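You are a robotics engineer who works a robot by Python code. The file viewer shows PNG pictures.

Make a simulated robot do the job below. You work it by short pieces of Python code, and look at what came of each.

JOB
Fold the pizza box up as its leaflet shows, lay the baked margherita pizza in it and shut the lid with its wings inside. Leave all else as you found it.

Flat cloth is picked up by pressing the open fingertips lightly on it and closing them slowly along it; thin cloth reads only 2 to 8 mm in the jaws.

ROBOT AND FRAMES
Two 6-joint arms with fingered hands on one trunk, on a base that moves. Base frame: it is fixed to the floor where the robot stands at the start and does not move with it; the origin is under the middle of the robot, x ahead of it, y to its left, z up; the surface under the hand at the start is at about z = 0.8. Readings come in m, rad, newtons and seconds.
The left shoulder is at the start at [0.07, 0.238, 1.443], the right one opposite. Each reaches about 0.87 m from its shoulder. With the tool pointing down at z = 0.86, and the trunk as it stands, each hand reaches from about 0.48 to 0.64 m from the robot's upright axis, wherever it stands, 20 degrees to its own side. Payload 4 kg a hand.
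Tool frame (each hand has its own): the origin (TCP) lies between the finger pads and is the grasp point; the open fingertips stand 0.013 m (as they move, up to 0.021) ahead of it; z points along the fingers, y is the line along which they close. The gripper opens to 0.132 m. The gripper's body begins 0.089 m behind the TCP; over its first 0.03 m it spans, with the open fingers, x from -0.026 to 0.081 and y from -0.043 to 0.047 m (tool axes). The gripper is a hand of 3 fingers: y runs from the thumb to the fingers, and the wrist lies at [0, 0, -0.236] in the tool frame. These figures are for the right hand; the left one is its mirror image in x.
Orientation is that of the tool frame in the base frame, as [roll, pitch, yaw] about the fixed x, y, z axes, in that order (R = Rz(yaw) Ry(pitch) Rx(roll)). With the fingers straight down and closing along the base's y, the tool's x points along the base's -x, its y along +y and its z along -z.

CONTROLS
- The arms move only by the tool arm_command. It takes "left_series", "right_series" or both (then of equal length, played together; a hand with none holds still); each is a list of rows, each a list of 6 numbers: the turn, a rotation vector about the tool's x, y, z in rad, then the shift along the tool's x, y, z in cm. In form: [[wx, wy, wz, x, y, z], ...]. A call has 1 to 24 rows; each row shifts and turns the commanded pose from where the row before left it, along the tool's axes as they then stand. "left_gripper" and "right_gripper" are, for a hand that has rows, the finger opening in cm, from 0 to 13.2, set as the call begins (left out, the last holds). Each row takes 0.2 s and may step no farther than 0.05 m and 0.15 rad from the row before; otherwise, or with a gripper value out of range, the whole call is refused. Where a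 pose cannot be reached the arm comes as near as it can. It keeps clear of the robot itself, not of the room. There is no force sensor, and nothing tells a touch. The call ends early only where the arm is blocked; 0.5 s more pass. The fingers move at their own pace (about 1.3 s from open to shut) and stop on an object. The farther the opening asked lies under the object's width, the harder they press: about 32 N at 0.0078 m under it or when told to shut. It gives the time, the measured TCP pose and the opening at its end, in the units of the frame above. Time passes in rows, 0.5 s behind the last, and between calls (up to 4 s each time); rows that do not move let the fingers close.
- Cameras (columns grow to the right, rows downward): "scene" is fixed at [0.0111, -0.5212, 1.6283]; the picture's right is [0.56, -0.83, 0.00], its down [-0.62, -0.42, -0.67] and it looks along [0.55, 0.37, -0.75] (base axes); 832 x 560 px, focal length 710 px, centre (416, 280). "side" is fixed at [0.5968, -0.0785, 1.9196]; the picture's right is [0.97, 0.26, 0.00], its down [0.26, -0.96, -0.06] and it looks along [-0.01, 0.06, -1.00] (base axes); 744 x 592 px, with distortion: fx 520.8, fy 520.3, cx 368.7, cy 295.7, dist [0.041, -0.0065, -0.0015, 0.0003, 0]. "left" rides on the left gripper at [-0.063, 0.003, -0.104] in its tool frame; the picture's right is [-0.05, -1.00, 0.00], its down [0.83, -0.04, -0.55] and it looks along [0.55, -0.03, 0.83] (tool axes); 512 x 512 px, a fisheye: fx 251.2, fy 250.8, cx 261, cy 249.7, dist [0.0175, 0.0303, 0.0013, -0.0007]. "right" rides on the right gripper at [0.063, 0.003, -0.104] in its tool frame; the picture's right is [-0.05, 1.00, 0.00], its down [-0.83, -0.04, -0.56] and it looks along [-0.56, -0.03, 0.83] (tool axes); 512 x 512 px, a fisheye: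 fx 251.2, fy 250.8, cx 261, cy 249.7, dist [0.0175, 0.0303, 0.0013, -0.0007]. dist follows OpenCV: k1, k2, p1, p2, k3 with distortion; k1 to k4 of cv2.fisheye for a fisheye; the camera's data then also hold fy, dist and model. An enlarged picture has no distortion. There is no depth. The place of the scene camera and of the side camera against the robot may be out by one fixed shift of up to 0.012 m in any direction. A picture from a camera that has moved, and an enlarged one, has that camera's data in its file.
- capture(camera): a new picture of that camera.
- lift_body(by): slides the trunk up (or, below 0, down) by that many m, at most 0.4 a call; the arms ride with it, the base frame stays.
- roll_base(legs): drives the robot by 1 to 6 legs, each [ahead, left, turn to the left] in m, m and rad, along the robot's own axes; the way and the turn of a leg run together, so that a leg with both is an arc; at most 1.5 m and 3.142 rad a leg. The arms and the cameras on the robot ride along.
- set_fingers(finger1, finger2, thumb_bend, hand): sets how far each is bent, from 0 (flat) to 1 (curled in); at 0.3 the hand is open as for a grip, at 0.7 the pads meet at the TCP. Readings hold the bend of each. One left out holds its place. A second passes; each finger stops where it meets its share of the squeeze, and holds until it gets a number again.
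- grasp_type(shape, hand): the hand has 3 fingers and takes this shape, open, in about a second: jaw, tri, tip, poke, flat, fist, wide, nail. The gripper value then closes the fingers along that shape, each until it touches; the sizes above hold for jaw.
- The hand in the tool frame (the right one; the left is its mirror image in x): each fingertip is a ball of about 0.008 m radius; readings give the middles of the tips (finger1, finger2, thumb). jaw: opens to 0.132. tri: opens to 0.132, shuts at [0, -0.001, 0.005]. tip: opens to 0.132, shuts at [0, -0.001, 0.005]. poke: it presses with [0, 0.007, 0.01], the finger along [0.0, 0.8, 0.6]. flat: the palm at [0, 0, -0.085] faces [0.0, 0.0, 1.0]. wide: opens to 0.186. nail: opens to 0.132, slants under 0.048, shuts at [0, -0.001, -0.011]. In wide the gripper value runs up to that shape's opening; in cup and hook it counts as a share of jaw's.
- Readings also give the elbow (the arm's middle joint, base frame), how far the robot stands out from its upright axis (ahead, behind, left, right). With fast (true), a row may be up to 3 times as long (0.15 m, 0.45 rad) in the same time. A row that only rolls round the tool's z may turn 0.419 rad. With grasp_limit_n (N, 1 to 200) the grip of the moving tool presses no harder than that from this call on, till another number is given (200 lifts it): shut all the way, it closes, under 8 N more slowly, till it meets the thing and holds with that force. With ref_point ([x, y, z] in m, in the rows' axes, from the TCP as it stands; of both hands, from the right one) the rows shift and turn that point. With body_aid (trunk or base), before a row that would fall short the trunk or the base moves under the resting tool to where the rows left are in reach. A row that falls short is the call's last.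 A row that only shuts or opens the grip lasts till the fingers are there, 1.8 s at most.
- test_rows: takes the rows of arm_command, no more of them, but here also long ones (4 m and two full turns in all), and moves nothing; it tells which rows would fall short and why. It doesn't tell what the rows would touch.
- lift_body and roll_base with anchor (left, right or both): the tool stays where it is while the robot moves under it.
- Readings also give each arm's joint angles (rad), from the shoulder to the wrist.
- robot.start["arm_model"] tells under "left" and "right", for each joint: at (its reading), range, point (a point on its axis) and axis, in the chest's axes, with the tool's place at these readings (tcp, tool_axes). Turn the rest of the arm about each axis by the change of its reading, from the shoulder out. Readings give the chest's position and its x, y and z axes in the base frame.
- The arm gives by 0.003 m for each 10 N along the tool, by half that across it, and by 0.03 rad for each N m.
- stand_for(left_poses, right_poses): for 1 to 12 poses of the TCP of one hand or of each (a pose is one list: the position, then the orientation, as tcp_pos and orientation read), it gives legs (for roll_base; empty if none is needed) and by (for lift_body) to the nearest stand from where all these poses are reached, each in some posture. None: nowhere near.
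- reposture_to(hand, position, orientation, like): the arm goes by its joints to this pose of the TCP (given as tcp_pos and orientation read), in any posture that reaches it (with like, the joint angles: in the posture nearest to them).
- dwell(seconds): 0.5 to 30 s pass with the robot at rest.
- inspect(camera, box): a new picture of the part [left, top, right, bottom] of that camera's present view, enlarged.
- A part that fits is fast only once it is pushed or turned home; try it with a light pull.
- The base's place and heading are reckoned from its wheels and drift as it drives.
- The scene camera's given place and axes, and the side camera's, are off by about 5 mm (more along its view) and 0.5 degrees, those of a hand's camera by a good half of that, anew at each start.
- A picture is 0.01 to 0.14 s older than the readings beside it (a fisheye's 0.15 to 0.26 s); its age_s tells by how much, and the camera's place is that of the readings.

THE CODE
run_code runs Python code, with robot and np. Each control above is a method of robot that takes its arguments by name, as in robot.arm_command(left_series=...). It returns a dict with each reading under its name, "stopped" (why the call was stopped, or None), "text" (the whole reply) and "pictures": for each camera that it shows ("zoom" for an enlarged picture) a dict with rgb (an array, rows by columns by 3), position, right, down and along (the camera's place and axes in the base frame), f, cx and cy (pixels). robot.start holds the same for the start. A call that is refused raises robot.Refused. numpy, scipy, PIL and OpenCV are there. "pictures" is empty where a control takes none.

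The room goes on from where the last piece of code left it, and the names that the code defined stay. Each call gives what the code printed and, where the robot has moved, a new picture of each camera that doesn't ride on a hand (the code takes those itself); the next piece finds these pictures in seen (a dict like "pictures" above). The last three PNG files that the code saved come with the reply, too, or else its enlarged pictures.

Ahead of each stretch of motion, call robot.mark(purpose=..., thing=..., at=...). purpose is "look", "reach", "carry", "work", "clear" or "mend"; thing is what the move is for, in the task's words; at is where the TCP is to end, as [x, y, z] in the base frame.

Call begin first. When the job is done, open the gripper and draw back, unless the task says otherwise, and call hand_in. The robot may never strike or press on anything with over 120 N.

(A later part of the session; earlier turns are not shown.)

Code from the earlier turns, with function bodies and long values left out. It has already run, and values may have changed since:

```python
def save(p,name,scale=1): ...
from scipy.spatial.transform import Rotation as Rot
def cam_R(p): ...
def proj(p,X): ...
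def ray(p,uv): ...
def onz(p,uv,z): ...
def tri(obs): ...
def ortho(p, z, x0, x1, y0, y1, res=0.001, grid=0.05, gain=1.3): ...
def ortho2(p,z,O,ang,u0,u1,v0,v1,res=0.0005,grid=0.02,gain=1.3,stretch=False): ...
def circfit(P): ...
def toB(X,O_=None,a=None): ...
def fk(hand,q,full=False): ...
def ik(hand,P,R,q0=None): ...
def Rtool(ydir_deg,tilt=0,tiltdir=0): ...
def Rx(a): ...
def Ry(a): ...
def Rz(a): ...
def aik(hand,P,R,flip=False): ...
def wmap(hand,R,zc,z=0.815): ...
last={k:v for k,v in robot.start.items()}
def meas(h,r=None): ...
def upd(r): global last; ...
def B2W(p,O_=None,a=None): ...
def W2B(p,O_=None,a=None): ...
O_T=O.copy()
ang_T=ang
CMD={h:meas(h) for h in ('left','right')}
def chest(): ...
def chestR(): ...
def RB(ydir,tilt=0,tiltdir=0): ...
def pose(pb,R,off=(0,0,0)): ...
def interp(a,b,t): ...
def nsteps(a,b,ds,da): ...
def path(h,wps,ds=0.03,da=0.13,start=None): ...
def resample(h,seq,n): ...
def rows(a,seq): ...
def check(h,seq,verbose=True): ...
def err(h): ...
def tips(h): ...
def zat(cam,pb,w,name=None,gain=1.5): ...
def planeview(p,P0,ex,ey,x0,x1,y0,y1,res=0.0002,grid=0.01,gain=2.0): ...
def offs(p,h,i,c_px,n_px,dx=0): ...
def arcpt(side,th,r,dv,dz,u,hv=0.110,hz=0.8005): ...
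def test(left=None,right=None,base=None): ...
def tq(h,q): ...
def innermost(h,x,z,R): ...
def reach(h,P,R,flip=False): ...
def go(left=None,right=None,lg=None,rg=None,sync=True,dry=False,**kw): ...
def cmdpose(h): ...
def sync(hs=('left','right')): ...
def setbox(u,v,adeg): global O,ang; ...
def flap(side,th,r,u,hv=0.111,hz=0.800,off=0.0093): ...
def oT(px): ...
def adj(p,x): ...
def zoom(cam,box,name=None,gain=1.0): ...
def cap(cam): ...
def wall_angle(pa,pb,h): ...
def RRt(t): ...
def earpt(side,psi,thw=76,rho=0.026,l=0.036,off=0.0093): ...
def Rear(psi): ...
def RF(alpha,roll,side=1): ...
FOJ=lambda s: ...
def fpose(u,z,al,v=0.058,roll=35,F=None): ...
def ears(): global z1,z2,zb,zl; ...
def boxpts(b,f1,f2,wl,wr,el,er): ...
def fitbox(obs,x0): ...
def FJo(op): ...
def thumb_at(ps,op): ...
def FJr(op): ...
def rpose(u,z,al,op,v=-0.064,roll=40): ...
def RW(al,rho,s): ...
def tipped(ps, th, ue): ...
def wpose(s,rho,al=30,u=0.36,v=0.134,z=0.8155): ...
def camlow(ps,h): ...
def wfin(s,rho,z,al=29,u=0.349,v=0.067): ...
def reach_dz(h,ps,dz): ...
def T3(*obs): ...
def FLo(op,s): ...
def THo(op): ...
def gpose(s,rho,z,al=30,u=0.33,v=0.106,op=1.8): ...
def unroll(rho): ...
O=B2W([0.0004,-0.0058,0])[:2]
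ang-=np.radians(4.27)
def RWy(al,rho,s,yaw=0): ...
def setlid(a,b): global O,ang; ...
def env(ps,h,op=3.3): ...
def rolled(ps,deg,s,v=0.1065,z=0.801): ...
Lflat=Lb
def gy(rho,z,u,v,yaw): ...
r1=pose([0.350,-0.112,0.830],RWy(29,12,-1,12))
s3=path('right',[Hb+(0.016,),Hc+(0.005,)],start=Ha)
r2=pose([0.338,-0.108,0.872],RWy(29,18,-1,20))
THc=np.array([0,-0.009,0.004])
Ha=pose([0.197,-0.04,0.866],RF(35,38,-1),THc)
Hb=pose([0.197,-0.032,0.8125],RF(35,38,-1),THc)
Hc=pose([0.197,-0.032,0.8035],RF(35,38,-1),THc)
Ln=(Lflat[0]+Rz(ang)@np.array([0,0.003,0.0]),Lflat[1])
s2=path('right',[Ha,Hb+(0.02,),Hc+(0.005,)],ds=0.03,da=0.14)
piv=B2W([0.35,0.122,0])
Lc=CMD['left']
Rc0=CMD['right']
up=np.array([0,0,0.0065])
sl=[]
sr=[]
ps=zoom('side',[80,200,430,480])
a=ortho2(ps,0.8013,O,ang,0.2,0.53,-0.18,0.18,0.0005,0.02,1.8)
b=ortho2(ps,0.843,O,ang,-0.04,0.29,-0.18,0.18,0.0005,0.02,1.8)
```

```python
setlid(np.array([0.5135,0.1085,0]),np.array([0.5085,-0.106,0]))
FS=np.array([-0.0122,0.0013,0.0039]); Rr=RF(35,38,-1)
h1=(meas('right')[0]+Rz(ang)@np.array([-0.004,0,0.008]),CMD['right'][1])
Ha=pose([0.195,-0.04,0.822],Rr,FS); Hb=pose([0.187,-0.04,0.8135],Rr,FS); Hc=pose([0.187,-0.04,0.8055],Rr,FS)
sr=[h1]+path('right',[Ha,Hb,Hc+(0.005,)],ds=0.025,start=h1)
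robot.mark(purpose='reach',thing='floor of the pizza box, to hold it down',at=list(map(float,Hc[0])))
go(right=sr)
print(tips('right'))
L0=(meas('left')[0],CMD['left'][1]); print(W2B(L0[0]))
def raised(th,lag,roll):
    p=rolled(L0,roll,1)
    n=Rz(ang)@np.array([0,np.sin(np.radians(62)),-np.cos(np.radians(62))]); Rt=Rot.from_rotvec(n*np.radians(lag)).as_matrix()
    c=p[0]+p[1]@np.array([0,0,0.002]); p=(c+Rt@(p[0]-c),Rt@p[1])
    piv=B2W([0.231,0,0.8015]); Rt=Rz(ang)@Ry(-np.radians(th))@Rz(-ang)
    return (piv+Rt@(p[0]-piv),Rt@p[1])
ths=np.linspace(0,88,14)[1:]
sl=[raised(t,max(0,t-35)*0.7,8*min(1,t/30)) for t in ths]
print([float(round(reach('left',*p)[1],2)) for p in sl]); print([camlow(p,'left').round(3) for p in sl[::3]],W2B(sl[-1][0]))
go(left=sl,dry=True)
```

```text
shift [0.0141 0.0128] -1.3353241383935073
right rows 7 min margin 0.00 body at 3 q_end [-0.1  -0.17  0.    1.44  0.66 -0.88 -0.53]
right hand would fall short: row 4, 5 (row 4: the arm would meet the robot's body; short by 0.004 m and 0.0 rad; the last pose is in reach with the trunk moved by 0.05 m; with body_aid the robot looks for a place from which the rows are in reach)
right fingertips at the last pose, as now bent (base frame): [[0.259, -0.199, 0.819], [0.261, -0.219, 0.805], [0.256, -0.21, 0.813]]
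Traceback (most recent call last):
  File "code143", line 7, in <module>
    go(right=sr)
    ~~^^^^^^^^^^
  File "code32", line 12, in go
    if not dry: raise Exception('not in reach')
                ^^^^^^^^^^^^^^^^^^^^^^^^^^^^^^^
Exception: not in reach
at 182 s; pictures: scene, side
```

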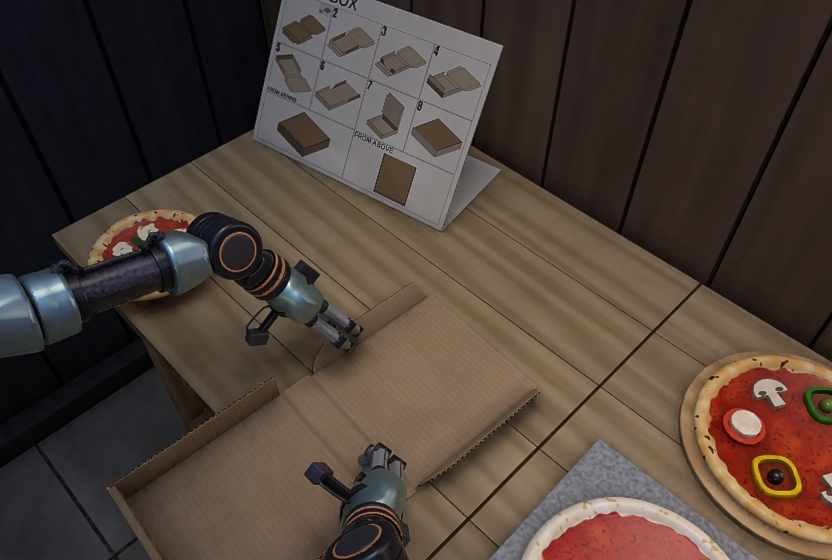

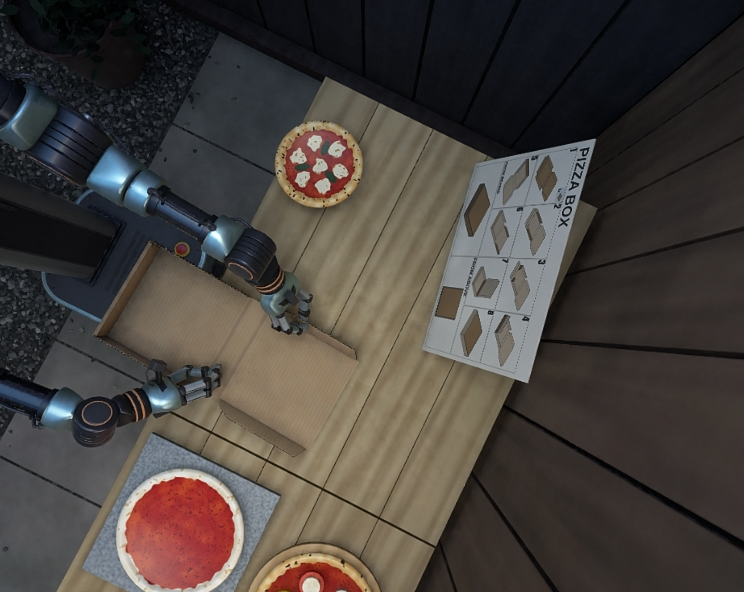

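```python
Rr=Rz(np.radians(4))@RF(35,39,-1)
Ha=pose([0.195,-0.05,0.822],Rr,FS); Hb=pose([0.187,-0.048,0.8135],Rr,FS); Hc=pose([0.187,-0.048,0.8055],Rr,FS)
sr=[h1]+path('right',[Ha,Hb,Hc+(0.005,)],ds=0.025,start=h1)
robot.mark(purpose='reach',thing='floor of the pizza box, to hold it down',at=list(map(float,Hc[0])))
go(right=sr)
print(tips('right'))
L0=(meas('left')[0],CMD['left'][1]); print(W2B(L0[0]))
def raised(th,lag,roll):
    p=rolled(L0,roll,1)
    n=Rz(ang)@np.array([0,np.sin(np.radians(62)),-np.cos(np.radians(62))]); Rt=Rot.from_rotvec(n*np.radians(lag)).as_matrix()
    c=p[0]+p[1]@np.array([0,0,0.002]); p=(c+Rt@(p[0]-c),Rt@p[1])
    piv=B2W([0.231,0,0.8015]); Rt=Rz(ang)@Ry(-np.radians(th))@Rz(-ang)
    return (piv+Rt@(p[0]-piv),Rt@p[1])
ths=np.linspace(0,88,14)[1:]
sl=[raised(t,max(0,t-35)*0.7,8*min(1,t/30)) for t in ths]
print([float(round(reach('left',*p)[1],2)) for p in sl]); print([camlow(p,'left').round(3) for p in sl[::3]],W2B(sl[-1][0]))
go(left=sl,dry=True)
ps=zoom('side',[80,200,430,480])
a=ortho2(ps,0.8013,O,ang,0.2,0.53,-0.18,0.18,0.0005,0.02,1.8); b=ortho2(ps,0.843,O,ang,-0.04,0.29,-0.18,0.18,0.0005,0.02,1.8)
save(np.hstack([a,b[:a.shape[0]]]),'b.png')
```

```text
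right rows 7 min margin 0.06 body at 4 q_end [-0.07 -0.12  0.    1.41  0.75 -0.94 -0.6 ]
left at [0.3508 0.1199 0.8277] err mm [-0.4  1.   0.2] deg [ 0.1 -0.1  0.2] gap 0.0045
right at [ 0.1789 -0.0407  0.8198] err mm [-0.4  0.8  6.3] deg [ 0.2 -0.7  0. ] gap 0.0
[[ 0.1782 -0.0288  0.8255]
 [ 0.1867 -0.0471  0.8118]
 [ 0.1812 -0.0394  0.8199]]
[0.3508 0.1199 0.8277]
[0.12, 0.1, 0.11, 0.13, 0.14, 0.15, 0.16, 0.17, 0.12, 0.02, -0.1, -0.05, 0.09]
[array([0.233, 0.156, 0.853]), array([0.217, 0.16 , 0.846]), array([0.197, 0.169, 0.853]), array([0.168, 0.18 , 0.862]), array([0.119, 0.16 , 0.855])] [0.211  0.1236 0.9234]
left rows 13 min margin -0.10 j7 at 10 q_end [-0.22  0.01  0.    1.58  1.59 -0.53  2.91]
left hand would fall short: row 11, 12, 13 (row 11: joint 6 at its end (1 is at the shoulder); short by 0.006 m and 0.035 rad; another posture of the arm reaches the last pose; with body_aid the robot looks for a place from which the rows are in reach)
left fingertips at the last pose, as now bent (base frame): [[0.32, -0.073, 0.91], [0.324, -0.075, 0.934], [0.332, -0.064, 0.923]]
at 184 s; pictures: scene, side, b.png
```

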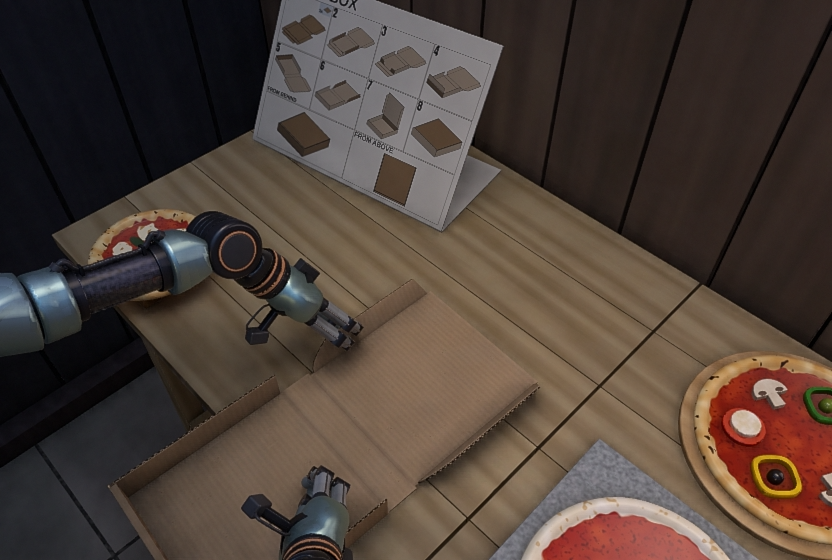

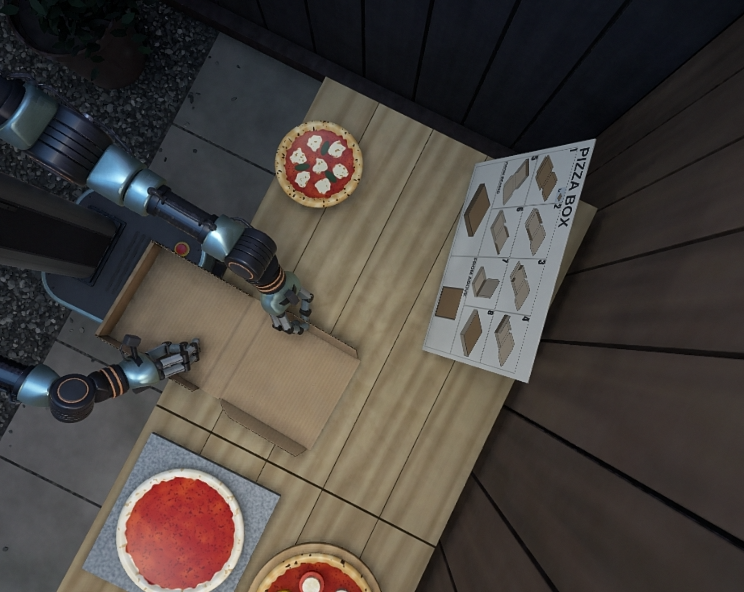

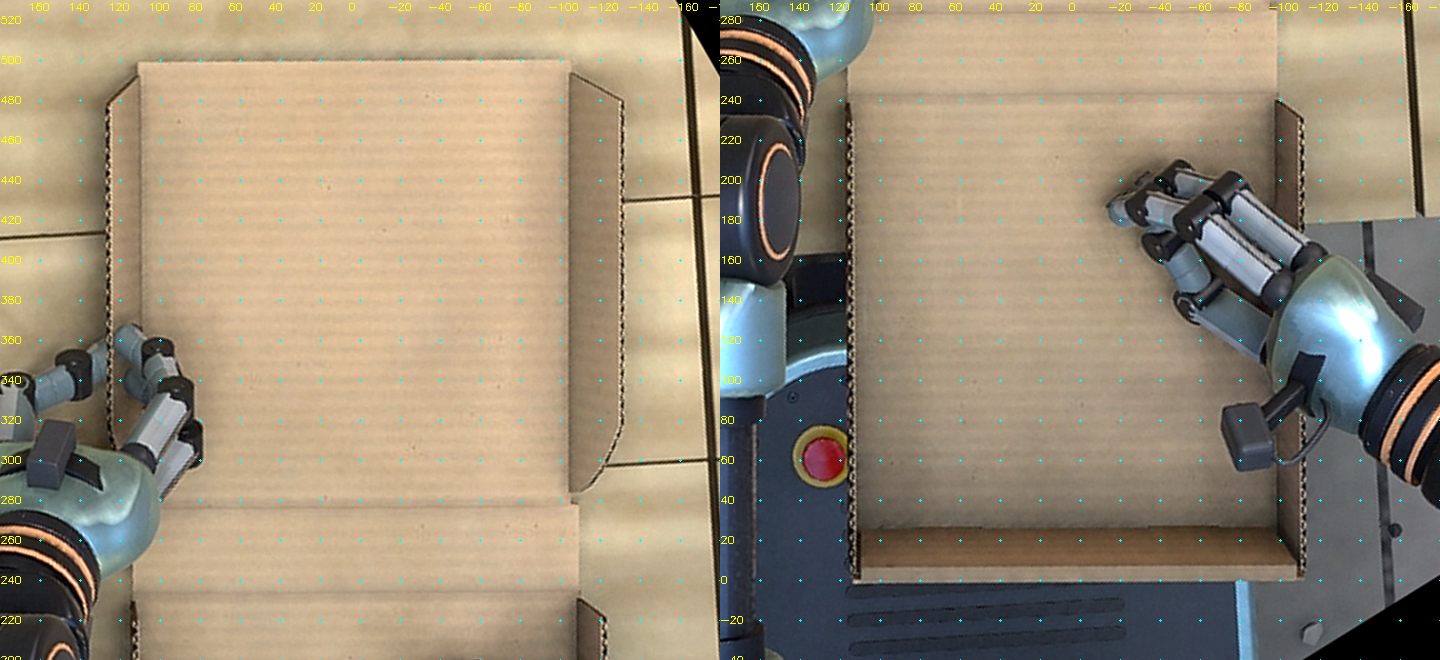

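```python
O=B2W([0.002,0.0015,0])[:2]
for lagmax in (37,45,52,58):
  for roll in (8,0,-8):
    o=[reach('left',*raised(t,lagmax*max(0,t-25)/63,roll*min(1,t/30))) for t in (60,75,88)]
    print(lagmax,roll,[('%.2f'%m,w_,round(q[6],2)) for q,m,w_ in o])
```

```text
37 8 [('0.17', 'body', np.float64(-2.74)), ('-0.05', 'j7', np.float64(-3.05)), ('0.11', 'j7', np.float64(2.89))]
37 0 [('0.09', 'body', np.float64(-2.66)), ('-0.07', 'j7', np.float64(-3.07)), ('0.10', 'body', np.float64(2.74))]
37 -8 [('-0.00', 'body', np.float64(-2.59)), ('-0.13', 'j7', np.float64(3.13)), ('0.01', 'body', np.float64(2.46))]
45 8 [('0.17', 'body', np.float64(-2.57)), ('0.18', 'body', np.float64(-2.75)), ('0.04', 'j7', np.float64(-2.96))]
45 0 [('0.09', 'body', np.float64(-2.5)), ('0.09', 'body', np.float64(-2.74)), ('-0.01', 'j7', np.float64(-3.02))]
45 -8 [('-0.01', 'body', np.float64(-2.43)), ('-0.01', 'body', np.float64(-2.74)), ('-0.13', 'j7', np.float64(-3.14))]
52 8 [('0.17', 'body', np.float64(-2.45)), ('0.17', 'body', np.float64(-2.56)), ('0.16', 'body', np.float64(-2.68))]
52 0 [('0.09', 'body', np.float64(-2.4)), ('0.08', 'body', np.float64(-2.55)), ('0.05', 'body', np.float64(-2.71))]
52 -8 [('-0.01', 'body', np.float64(-2.35)), ('-0.03', 'body', np.float64(-2.55)), ('-0.05', 'body', np.float64(-2.76))]
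58 8 [('0.17', 'body', np.float64(-2.38)), ('0.16', 'body', np.float64(-2.45)), ('0.13', 'body', np.float64(-2.52))]
58 0 [('0.08', 'body', np.float64(-2.33)), ('0.06', 'body', np.float64(-2.44)), ('0.03', 'body', np.float64(-2.55))]
58 -8 [('-0.02', 'body', np.float64(-2.3)), ('-0.05', 'body', np.float64(-2.46)), ('-0.09', 'body', np.float64(-2.6))]
at 184 s; pictures: none, as the robot has not moved
```

```python
def RZ7(t): return raised(t,50*max(0,t-25)/63,8*min(1,t/30))
sl=[RZ7(t) for t in np.linspace(0,87,14)[1:]]
robot.mark(purpose='work',thing='back wall and lid of the pizza box',at=list(map(float,sl[-1][0])))
go(left=sl)
print(tips('left'),tips('right'))
pr=cap('right'); pl=cap('left'); save(np.clip(np.hstack([pl['rgb'],pr['rgb']])*1.6,0,255).astype(np.uint8),'c.png',1.5)
zb=zat('scene',[0.23,0.0,0.9],420,'b.png',1.8)
ps=zat('side',[0.2,-0.0,0.88],260,'a.png',1.8)
```

```text
left rows 13 min margin 0.10 body at 1 q_end [-0.21 -0.02  0.    1.72  0.92 -0.64 -2.74]
left at [0.2124 0.1244 0.9231] err mm [-0.5  2.4  1. ] deg [-0.1 -0.4  0.2] gap 0.0038
right at [ 0.176  -0.0412  0.8185] err mm [-1.3  1.7  5. ] deg [ 0.2 -0.6 -0. ] gap 0.0
[[0.207  0.1158 0.9095]
 [0.2168 0.1169 0.9327]
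 [0.218  0.1279 0.9229]] [[ 0.1767 -0.0298  0.8244]
 [ 0.1853 -0.0469  0.8108]
 [ 0.1778 -0.0399  0.8178]]
at 189 s; pictures: scene, side, c.png, b.png, a.png
```

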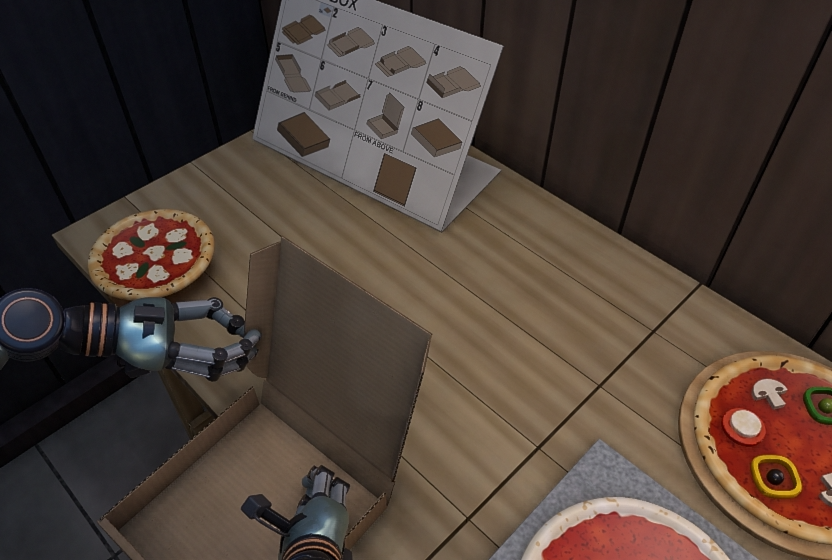

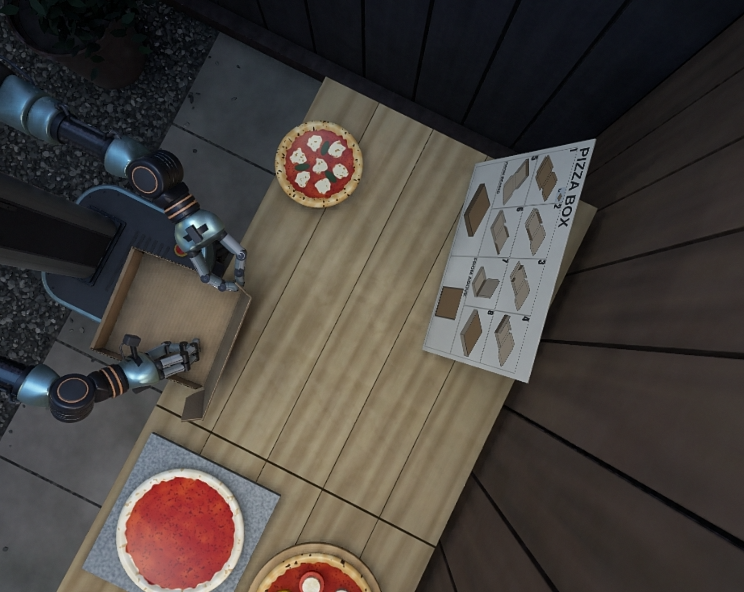

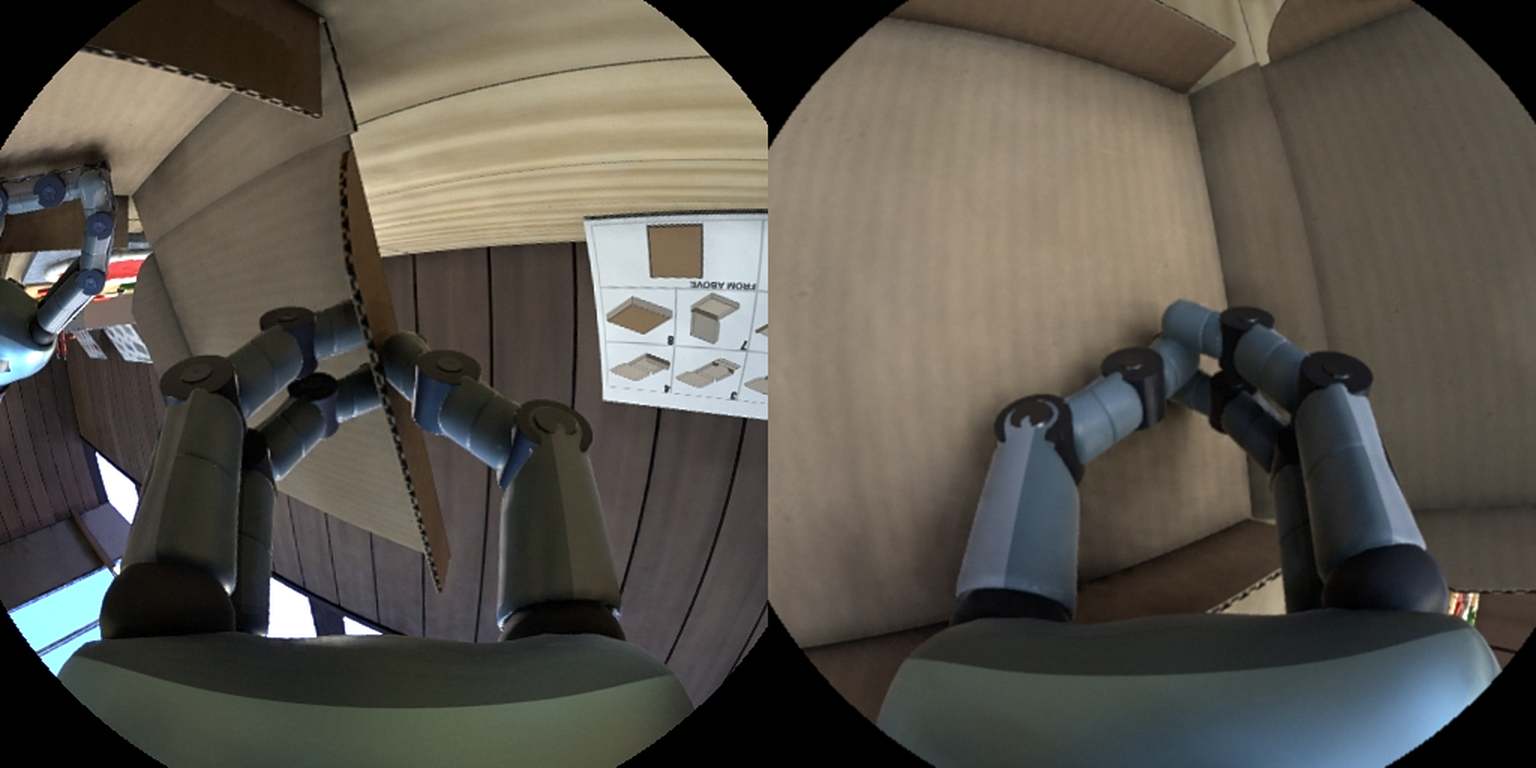

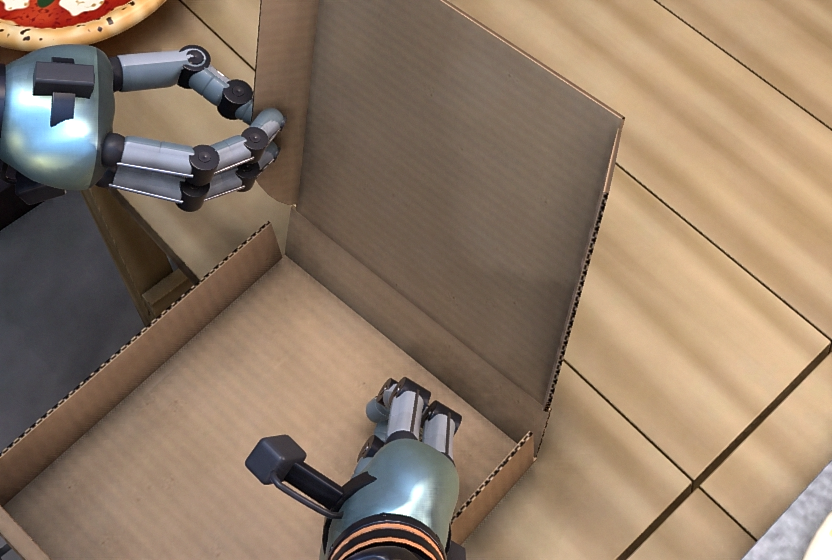

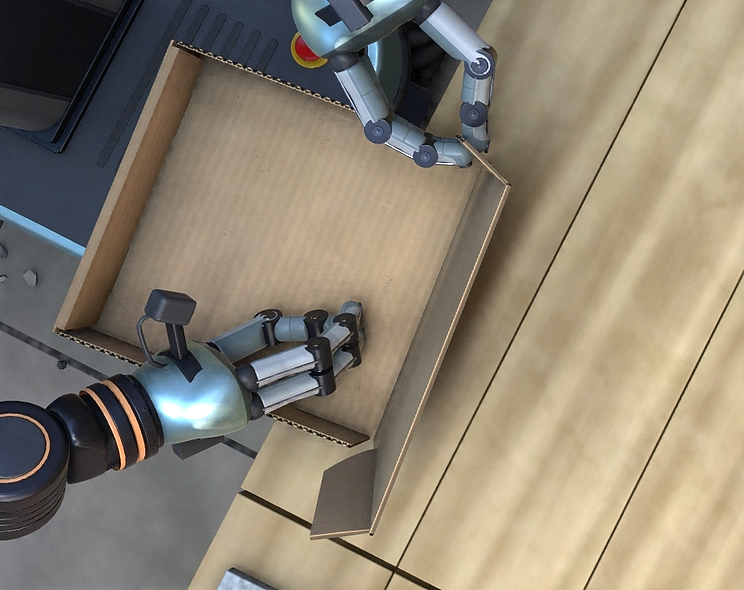

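```python
fl,fr,rr=[W2B(onz(ps,uv,0.8445)) for uv in ((171,40),(53,331),(352,446))]; print(fl,fr,rr)
print('lid top',T3((zb,(623,118)),(ps,(372,534))))
print('hinge R',T3((zb,(548,410)),(ps,(376,449))), 'hinge L',T3((zb,(293,206)),(pl,(355/1.5,131/1.5))))
```

```text
[-0.0309  0.0805  0.8445] [ 0.0055 -0.1411  0.8445] [ 0.2335 -0.1041  0.8445]
lid top [ 0.3163 -0.0863  1.0523]
hinge R [ 0.2493 -0.0994  0.8395] hinge L [0.2134 0.1139 0.8459]
at 189 s; pictures: none, as the robot has not moved
```

```python
def setfront(fl,fr,du=0.0005):
    global O,ang
    d=np.arctan2(-(fl[0]-fr[0]),fl[1]-fr[1]); m=(fl+fr)/2
    O=B2W([m[0]+du*np.cos(d),m[1]+du*np.sin(d),0])[:2]; ang+=d; print('shift',m[:2],np.degrees(d))
setfront(fl,fr)
print(tips('left'),tips('right'), W2B(np.r_[O,0.8],O_T,ang_T),np.degrees(ang-ang_T))
def turnB(p,th,lag=0,thl=72):
    n=Rz(ang)@Ry(-np.radians(thl))@np.array([0,np.sin(np.radians(62)),-np.cos(np.radians(62))]); Rt=Rot.from_rotvec(n*np.radians(lag)).as_matrix()
    p=(p[0],Rt@p[1]); piv=B2W([0.231,0,0.8015]); Rt=Rz(ang)@Ry(-np.radians(th))@Rz(-ang)
    return (piv+Rt@(p[0]-piv),Rt@p[1])
L1=CMD['left']
sl=[L1]+[turnB(L1,t,0.45*t) for t in (5,10,15,19)]
print([('%.2f'%reach('left',*p)[1]) for p in sl])
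Rp=(CMD['right'][0]-np.array([0,0,0.0055]),CMD['right'][1])
go(left=sl,right=[Rp]*5,dry=True)
```

```text
shift [-0.0127 -0.0303] 9.327549981313513
[[0.2399 0.1085 0.9095]
 [0.2498 0.1081 0.9327]
 [0.2527 0.1187 0.9229]] [[ 0.1864 -0.0302  0.8244]
 [ 0.1921 -0.0485  0.8108]
 [ 0.1858 -0.0404  0.8178]] [-0.3172 -0.0116  0.8   ] 5.549673615385007
['0.16', '0.15', '0.02', '-0.13', '-0.01']
left rows 5 min margin -0.13 j7 at 3 q_end [-0.35 -0.05  0.    1.75  1.25 -0.5   3.01]
right rows 5 min margin 0.07 body at 0 q_end [-0.06 -0.11  0.    1.39  0.77 -0.93 -0.61]
left hand would fall short: row 4, 5 (row 4: joint 6 at its end (1 is at the shoulder); short by 0.007 m and 0.035 rad; another posture of the arm reaches the last pose; with body_aid the robot looks for a place from which the rows are in reach)
left fingertips at the last pose, as now bent (base frame): [[0.284, -0.07, 0.905], [0.289, -0.074, 0.929], [0.295, -0.062, 0.921]]
right fingertips at the last pose, as now bent (base frame): [[0.256, -0.208, 0.814], [0.259, -0.227, 0.8], [0.254, -0.218, 0.807]]
at 191 s; pictures: scene, side
```

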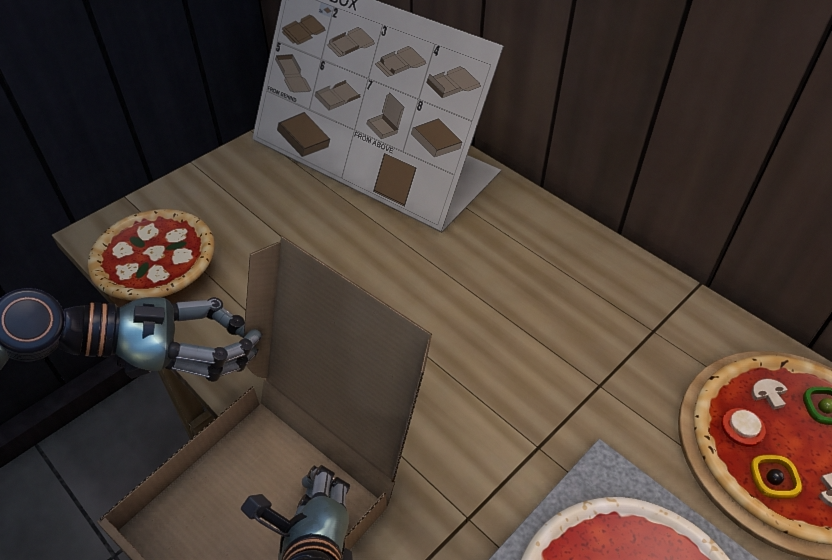

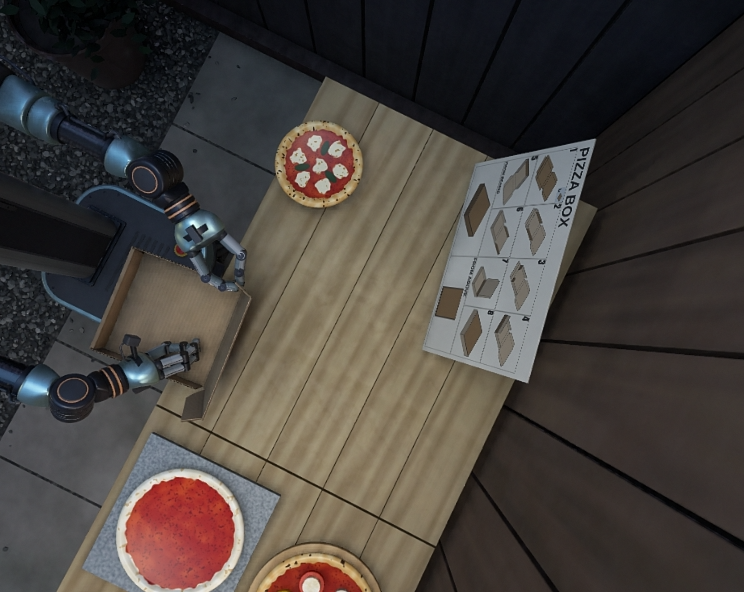

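```python
sl=[L1]+[turnB(L1,t,0.85*t) for t in (5,10,15,19)]
print([('%.2f'%reach('left',*p)[1]) for p in sl])
robot.mark(purpose='work',thing='back wall and lid of the pizza box',at=list(map(float,sl[-1][0])))
go(left=sl,right=[Rp]*5)
print(tips('left'),tips('right'))
zb=zat('scene',[0.23,0.0,0.9],420,'b.png',1.8)
ps=zat('side',[0.2,-0.0,0.88],260,'a.png',1.8)
```

```text
['0.16', '0.15', '0.14', '0.12', '0.10']
left rows 5 min margin 0.10 j7 at 4 q_end [-0.34 -0.07  0.    1.83  0.86 -0.6  -2.9 ]
right rows 5 min margin 0.07 body at 0 q_end [-0.06 -0.11  0.    1.39  0.77 -0.93 -0.61]
left at [0.2052 0.1163 0.923 ] err mm [-1.4  2.6  2.3] deg [-0.3 -0.7  0.2] gap 0.0028
right at [ 0.1839 -0.0418  0.8186] err mm [-1.1  1.5 10.6] deg [ 0.1 -0.8 -0. ] gap 0.0
[[0.1991 0.1112 0.9086]
 [0.2073 0.106  0.9308]
 [0.2113 0.1187 0.9237]] [[ 0.1863 -0.0306  0.8245]
 [ 0.1923 -0.0492  0.8119]
 [ 0.1858 -0.0408  0.8179]]
at 193 s; pictures: scene, side, b.png, a.png
```

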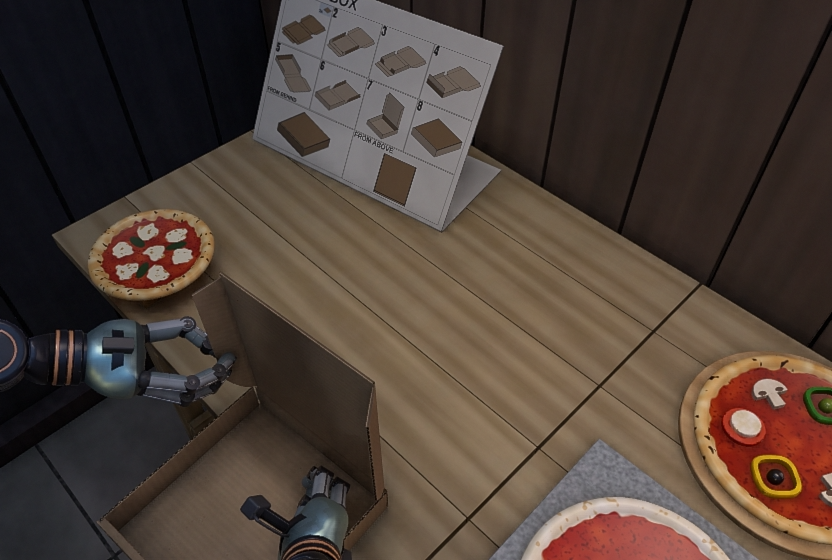

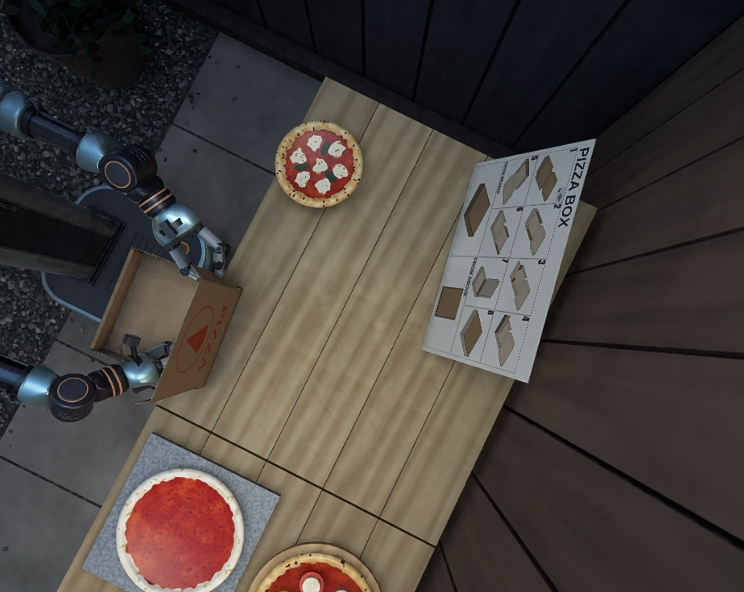

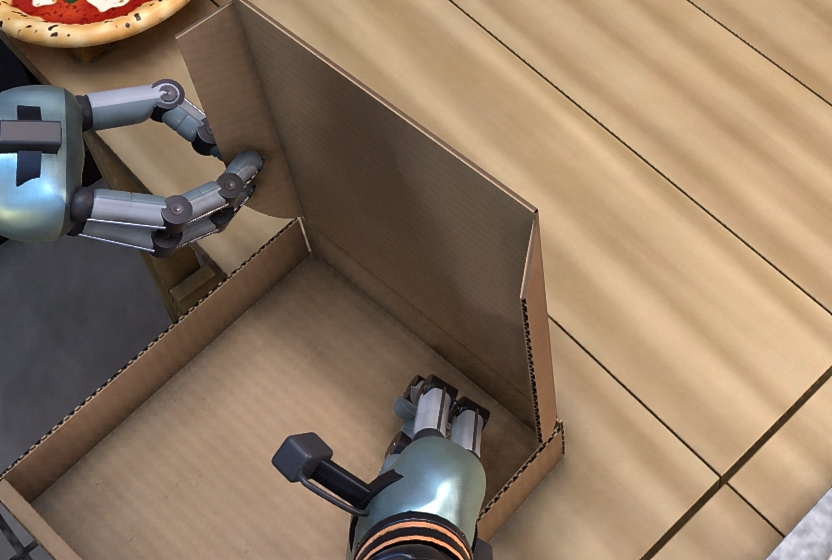

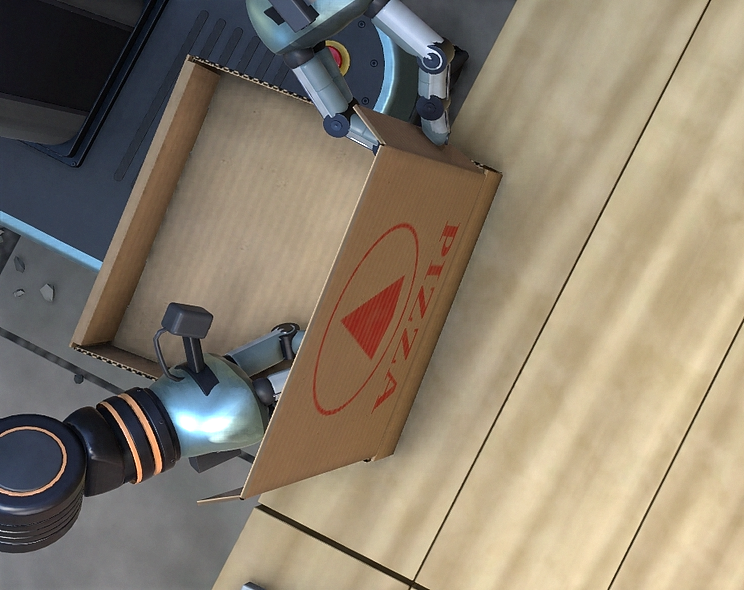

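```python
L2=CMD['left']; R2=CMD['right']; fp=B2W([0.192,-0.049,0])
sl=[];sr=[]
N=10
for i in range(1,N+1):
    th=-50*min(1,i/8); p=turnB(L2,th,0.3*th,93)
    y=-8.5*np.clip((i-6)/4,0,1); Rt=Rz(np.radians(y))
    sl.append((fp+Rt@(p[0]-fp),p[1])); sr.append((R2[0]+np.array([0,0,0.0075*np.clip((i-2)/4,0,1)]),R2[1]))
print([('%.2f'%reach('left',*p)[1]) for p in sl],W2B(sl[-1][0]))
robot.mark(purpose='work',thing='lid of the pizza box, eased back open',at=list(map(float,sl[-1][0])))
go(left=sl,right=sr)
print(tips('left'),tips('right'))
zb=zat('scene',[0.23,0.0,0.9],420,'b.png',1.8)
ps=zat('side',[0.2,-0.0,0.88],300,'a.png',1.8)
```

```text
['0.12', '0.13', '0.15', '0.16', '0.17', '0.18', '0.18', '0.18', '0.17', '0.16'] [0.3294 0.0951 0.8967]
left rows 10 min margin 0.12 body at 0 q_end [ 0.3  -0.02  0.    1.3   0.58 -1.12 -2.16]
right rows 10 min margin 0.07 body at 5 q_end [-0.06 -0.11  0.    1.4   0.76 -0.95 -0.59]
left at [0.3287 0.0955 0.897 ] err mm [-0.7  0.5  0.3] deg [0.1 0.4 0.4] gap 0.0046
right at [ 0.1847 -0.0423  0.8179] err mm [-0.2  1.   2.4] deg [-0.  -0.1 -0.1] gap 0.0
[[0.3152 0.0921 0.8909]
 [0.3369 0.0848 0.9022]
 [0.3342 0.0992 0.8932]] [[ 0.1873 -0.0311  0.8237]
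 [ 0.193  -0.0493  0.811 ]
 [ 0.1866 -0.0413  0.8172]]
at 197 s; pictures: scene, side, b.png, a.png
```

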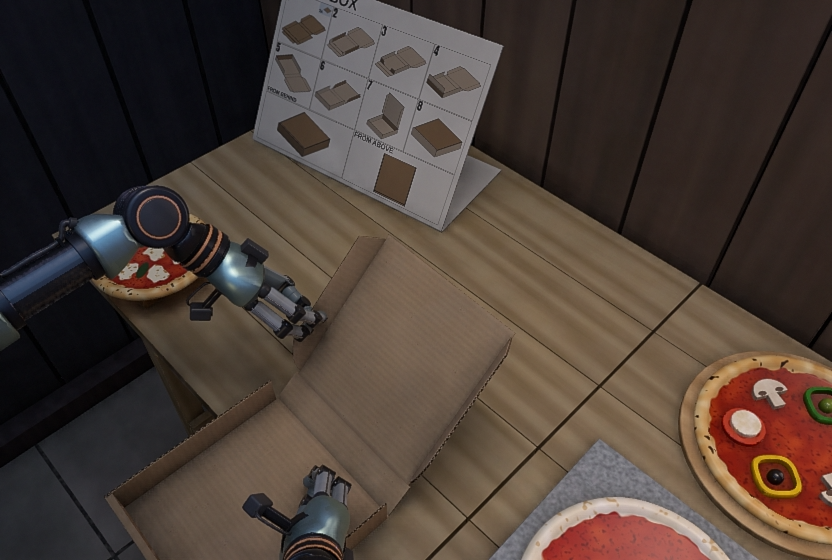

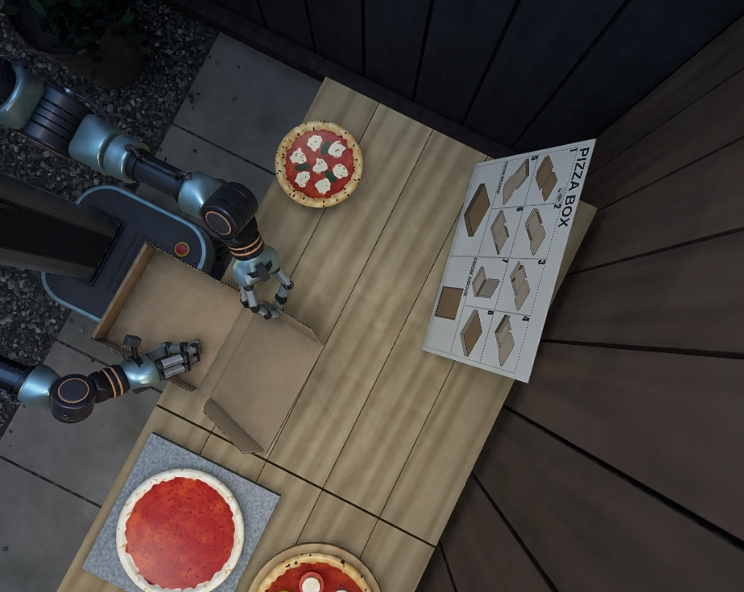

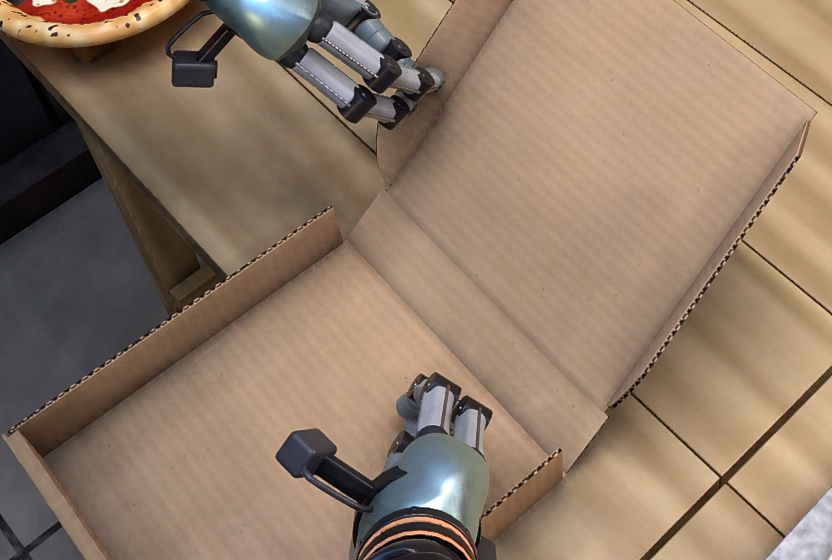

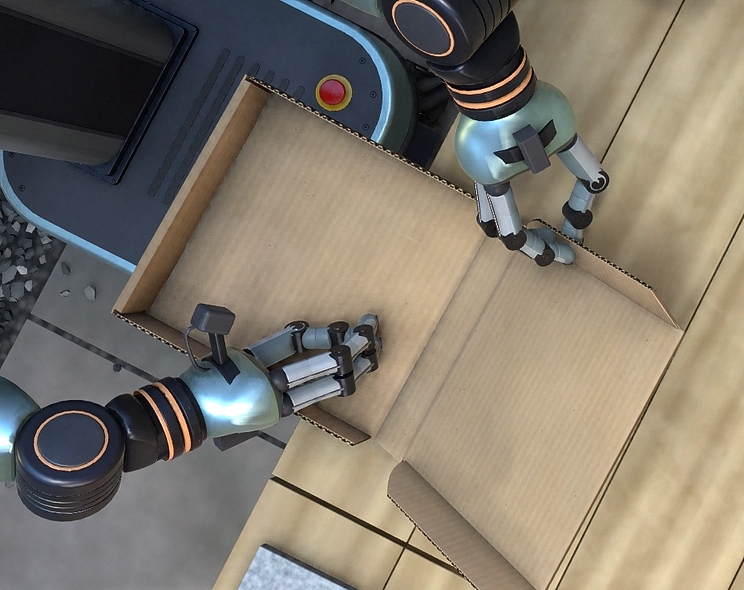

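```python
fl,fr=[W2B(onz(ps,uv,0.8445)) for uv in ((246,75),(111,313))]; setfront(fl,fr)
print(W2B(np.r_[O,0.8],O_T,ang_T),np.degrees(ang-ang_T))
PC=B2W([-0.002,0.002,0],np.array([0.410,0.221]),ang_T)[:2]; print('pizza',PC,W2B(np.r_[PC,0.84],O_T,ang_T))
RP=Rz(ang_T)@Rtool(-45)
Lc=CMD['left']; l1=(Lc[0]-0.05*Lc[1][:,2]+Rz(ang_T)@np.array([0,0.004,0]),Lc[1]); Lh=(np.r_[PC,0.93],RP)
sl=[Lc]+path('left',[l1+(0.025,),Lh],ds=0.032,da=0.13)
Rc0=CMD['right']; fpt=Rc0[0]+Rc0[1]@FS-np.array([0,0,0.001])
N=len(sl); sr=[]
for i in range(N):
    t=np.clip((i-2)/(N-3),0,1); t=0.5*t+0.5*t*t*(3-2*t)
    R=Rz(ang_T)@Ry(-np.radians(8*t))@Rz(-ang_T)@Rc0[1]
    sr.append((fpt+Rz(ang_T)@np.array([0.165*t,0.0,0])-R@FS,R))
print(N,[('%.2f'%reach('left',*p[:2])[1]) for p in sl],[('%.2f'%reach('right',*p)[1]) for p in sr])
go(left=sl,right=sr,dry=True)
```

```text
shift [0.0078 0.0195] -7.66416013150758
[-0.3109  0.0086  0.8   ] -2.114486516122573
pizza [0.4084 0.2234] [-0.0615  0.4276  0.84  ]
15 ['0.16', '0.19', '0.21', '0.24', '0.27', '0.31', '0.35', '0.38', '0.42', '0.45', '0.44', '0.39', '0.34', '0.31', '0.28'] ['0.06', '0.06', '0.06', '0.06', '0.07', '0.07', '0.08', '0.08', '0.08', '0.09', '0.09', '0.11', '0.13', '0.16', '0.09']
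left rows 15 min margin 0.16 body at 0 q_end [ 0.53  0.41  0.    1.18  0.35 -1.73 -0.94]
right rows 15 min margin 0.06 body at 0 q_end [ 0.56 -0.08  0.    0.49  1.15 -0.67 -1.07]
at 199 s; pictures: scene, side
```

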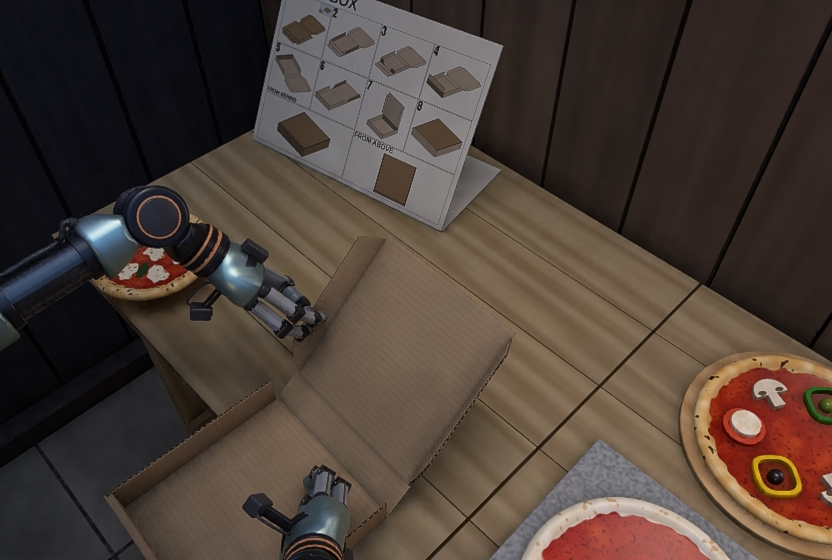

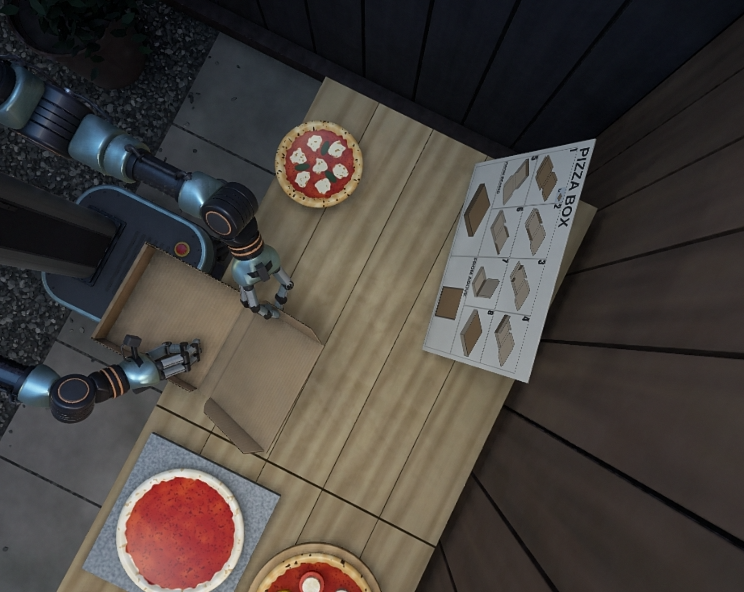

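```python
print(O,np.degrees(ang),PC)
print(len(sl),len(sr))
ps=cap('scene'); pd=cap('side')
save(ps['rgb'],'a.png'); save(pd['rgb'],'b.png')
```

```text
[ 0.0818 -0.1386] -13.414486516122574 [0.4084 0.2234]
15 15
at 201 s; pictures: a.png, b.png
```

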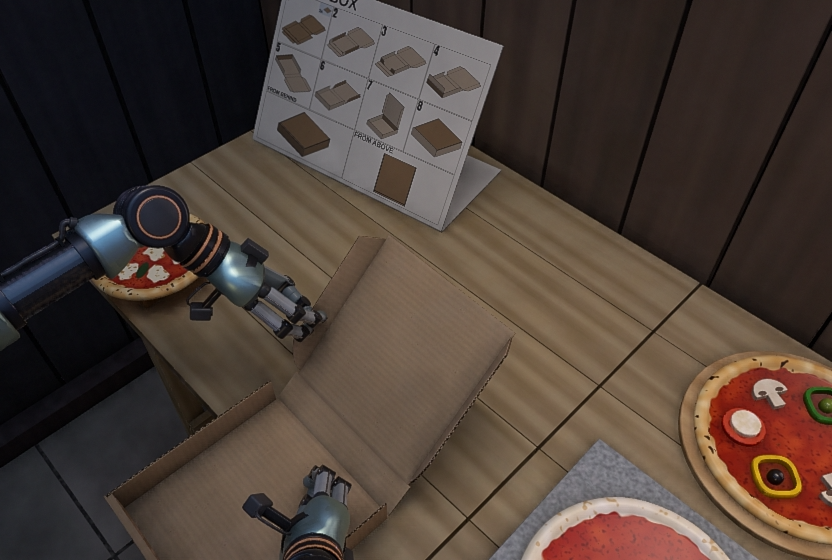

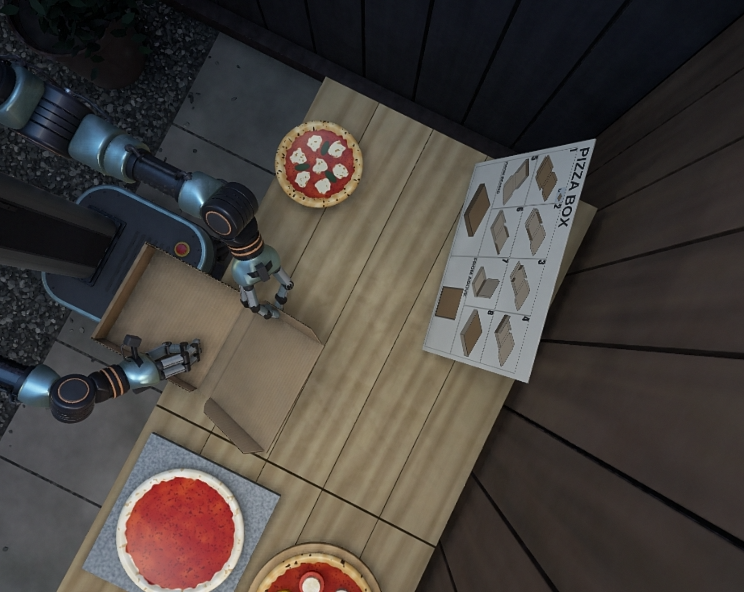

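```python
for a,b in zip(sl,sr):
    print(W2B(a[0]).round(3), a[1][:,2].round(2), '|', W2B(b[0]).round(3), b[1][:,2].round(2))
print(tips('left'),tips('right'))
print(FS)
go(left=sl,right=sr,lg=4.5,dry=True)
print([k for k in last.keys()])
```

```text
[0.308 0.118 0.897] [ 0.35 -0.59 -0.73] | [ 0.183 -0.039  0.815] [ 0.56  0.53 -0.64]
[0.3   0.127 0.909] [ 0.35 -0.59 -0.73] | [ 0.183 -0.039  0.815] [ 0.56  0.53 -0.64]
[0.292 0.137 0.921] [ 0.35 -0.59 -0.73] | [ 0.183 -0.039  0.815] [ 0.56  0.53 -0.64]
[0.284 0.146 0.933] [ 0.35 -0.59 -0.73] | [ 0.192 -0.038  0.814] [ 0.56  0.53 -0.63]
[0.28  0.172 0.933] [ 0.36 -0.53 -0.77] | [ 0.203 -0.038  0.814] [ 0.57  0.53 -0.63]
[0.275 0.197 0.933] [ 0.36 -0.47 -0.81] | [ 0.217 -0.037  0.814] [ 0.58  0.53 -0.62]
[0.27  0.223 0.932] [ 0.35 -0.4  -0.84] | [ 0.232 -0.037  0.814] [ 0.58  0.53 -0.62]
[0.266 0.249 0.932] [ 0.34 -0.34 -0.88] | [ 0.248 -0.036  0.814] [ 0.59  0.53 -0.61]
[0.261 0.274 0.932] [ 0.31 -0.28 -0.91] | [ 0.265 -0.036  0.814] [ 0.6   0.52 -0.6 ]
[0.257 0.3   0.931] [ 0.27 -0.22 -0.94] | [ 0.282 -0.035  0.814] [ 0.61  0.52 -0.6 ]
[0.252 0.325 0.931] [ 0.23 -0.17 -0.96] | [ 0.299 -0.034  0.814] [ 0.62  0.52 -0.59]
[0.247 0.351 0.931] [ 0.18 -0.12 -0.98] | [ 0.314 -0.034  0.814] [ 0.62  0.52 -0.58]
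[0.243 0.377 0.931] [ 0.13 -0.07 -0.99] | [ 0.328 -0.033  0.814] [ 0.63  0.52 -0.58]
[0.238 0.402 0.93 ] [ 0.07 -0.03 -1.  ] | [ 0.339 -0.033  0.814] [ 0.64  0.52 -0.57]
[0.234 0.428 0.93 ] [ 0.  0. -1.] | [ 0.347 -0.033  0.813] [ 0.64  0.52 -0.57]
[[0.2945 0.113  0.8909]
 [0.317  0.1085 0.9022]
 [0.3124 0.1225 0.8932]] [[ 0.1842 -0.0263  0.8237]
 [ 0.1923 -0.0435  0.811 ]
 [ 0.1849 -0.0365  0.8172]]
[-0.0122  0.0013  0.0039]
left rows 15 min margin 0.16 body at 0 q_end [ 0.53  0.41  0.    1.18  0.35 -1.73 -0.94]
right rows 15 min margin 0.06 body at 0 q_end [ 0.56 -0.08  0.    0.49  1.15 -0.67 -1.07]
['stopped', 'text', 'clock', 'left_tcp_pos', 'left_orientation', 'left_finger_gap', 'left_shape', 'left_bend', 'left_fingertips', 'left_joint angles', 'left_elbow', 'right_tcp_pos', 'right_orientation', 'right_finger_gap', 'right_shape', 'right_bend', 'right_fingertips', 'right_joint angles', 'right_elbow', "left joints allow a turn about the tool's z of", "right joints allow a turn about the tool's z of", 'trunk travel left (down, up)', 'robot x, y, heading', 'stands out', 'chest position', 'chest axes', 'pictures']
at 203 s; pictures: scene, side
```

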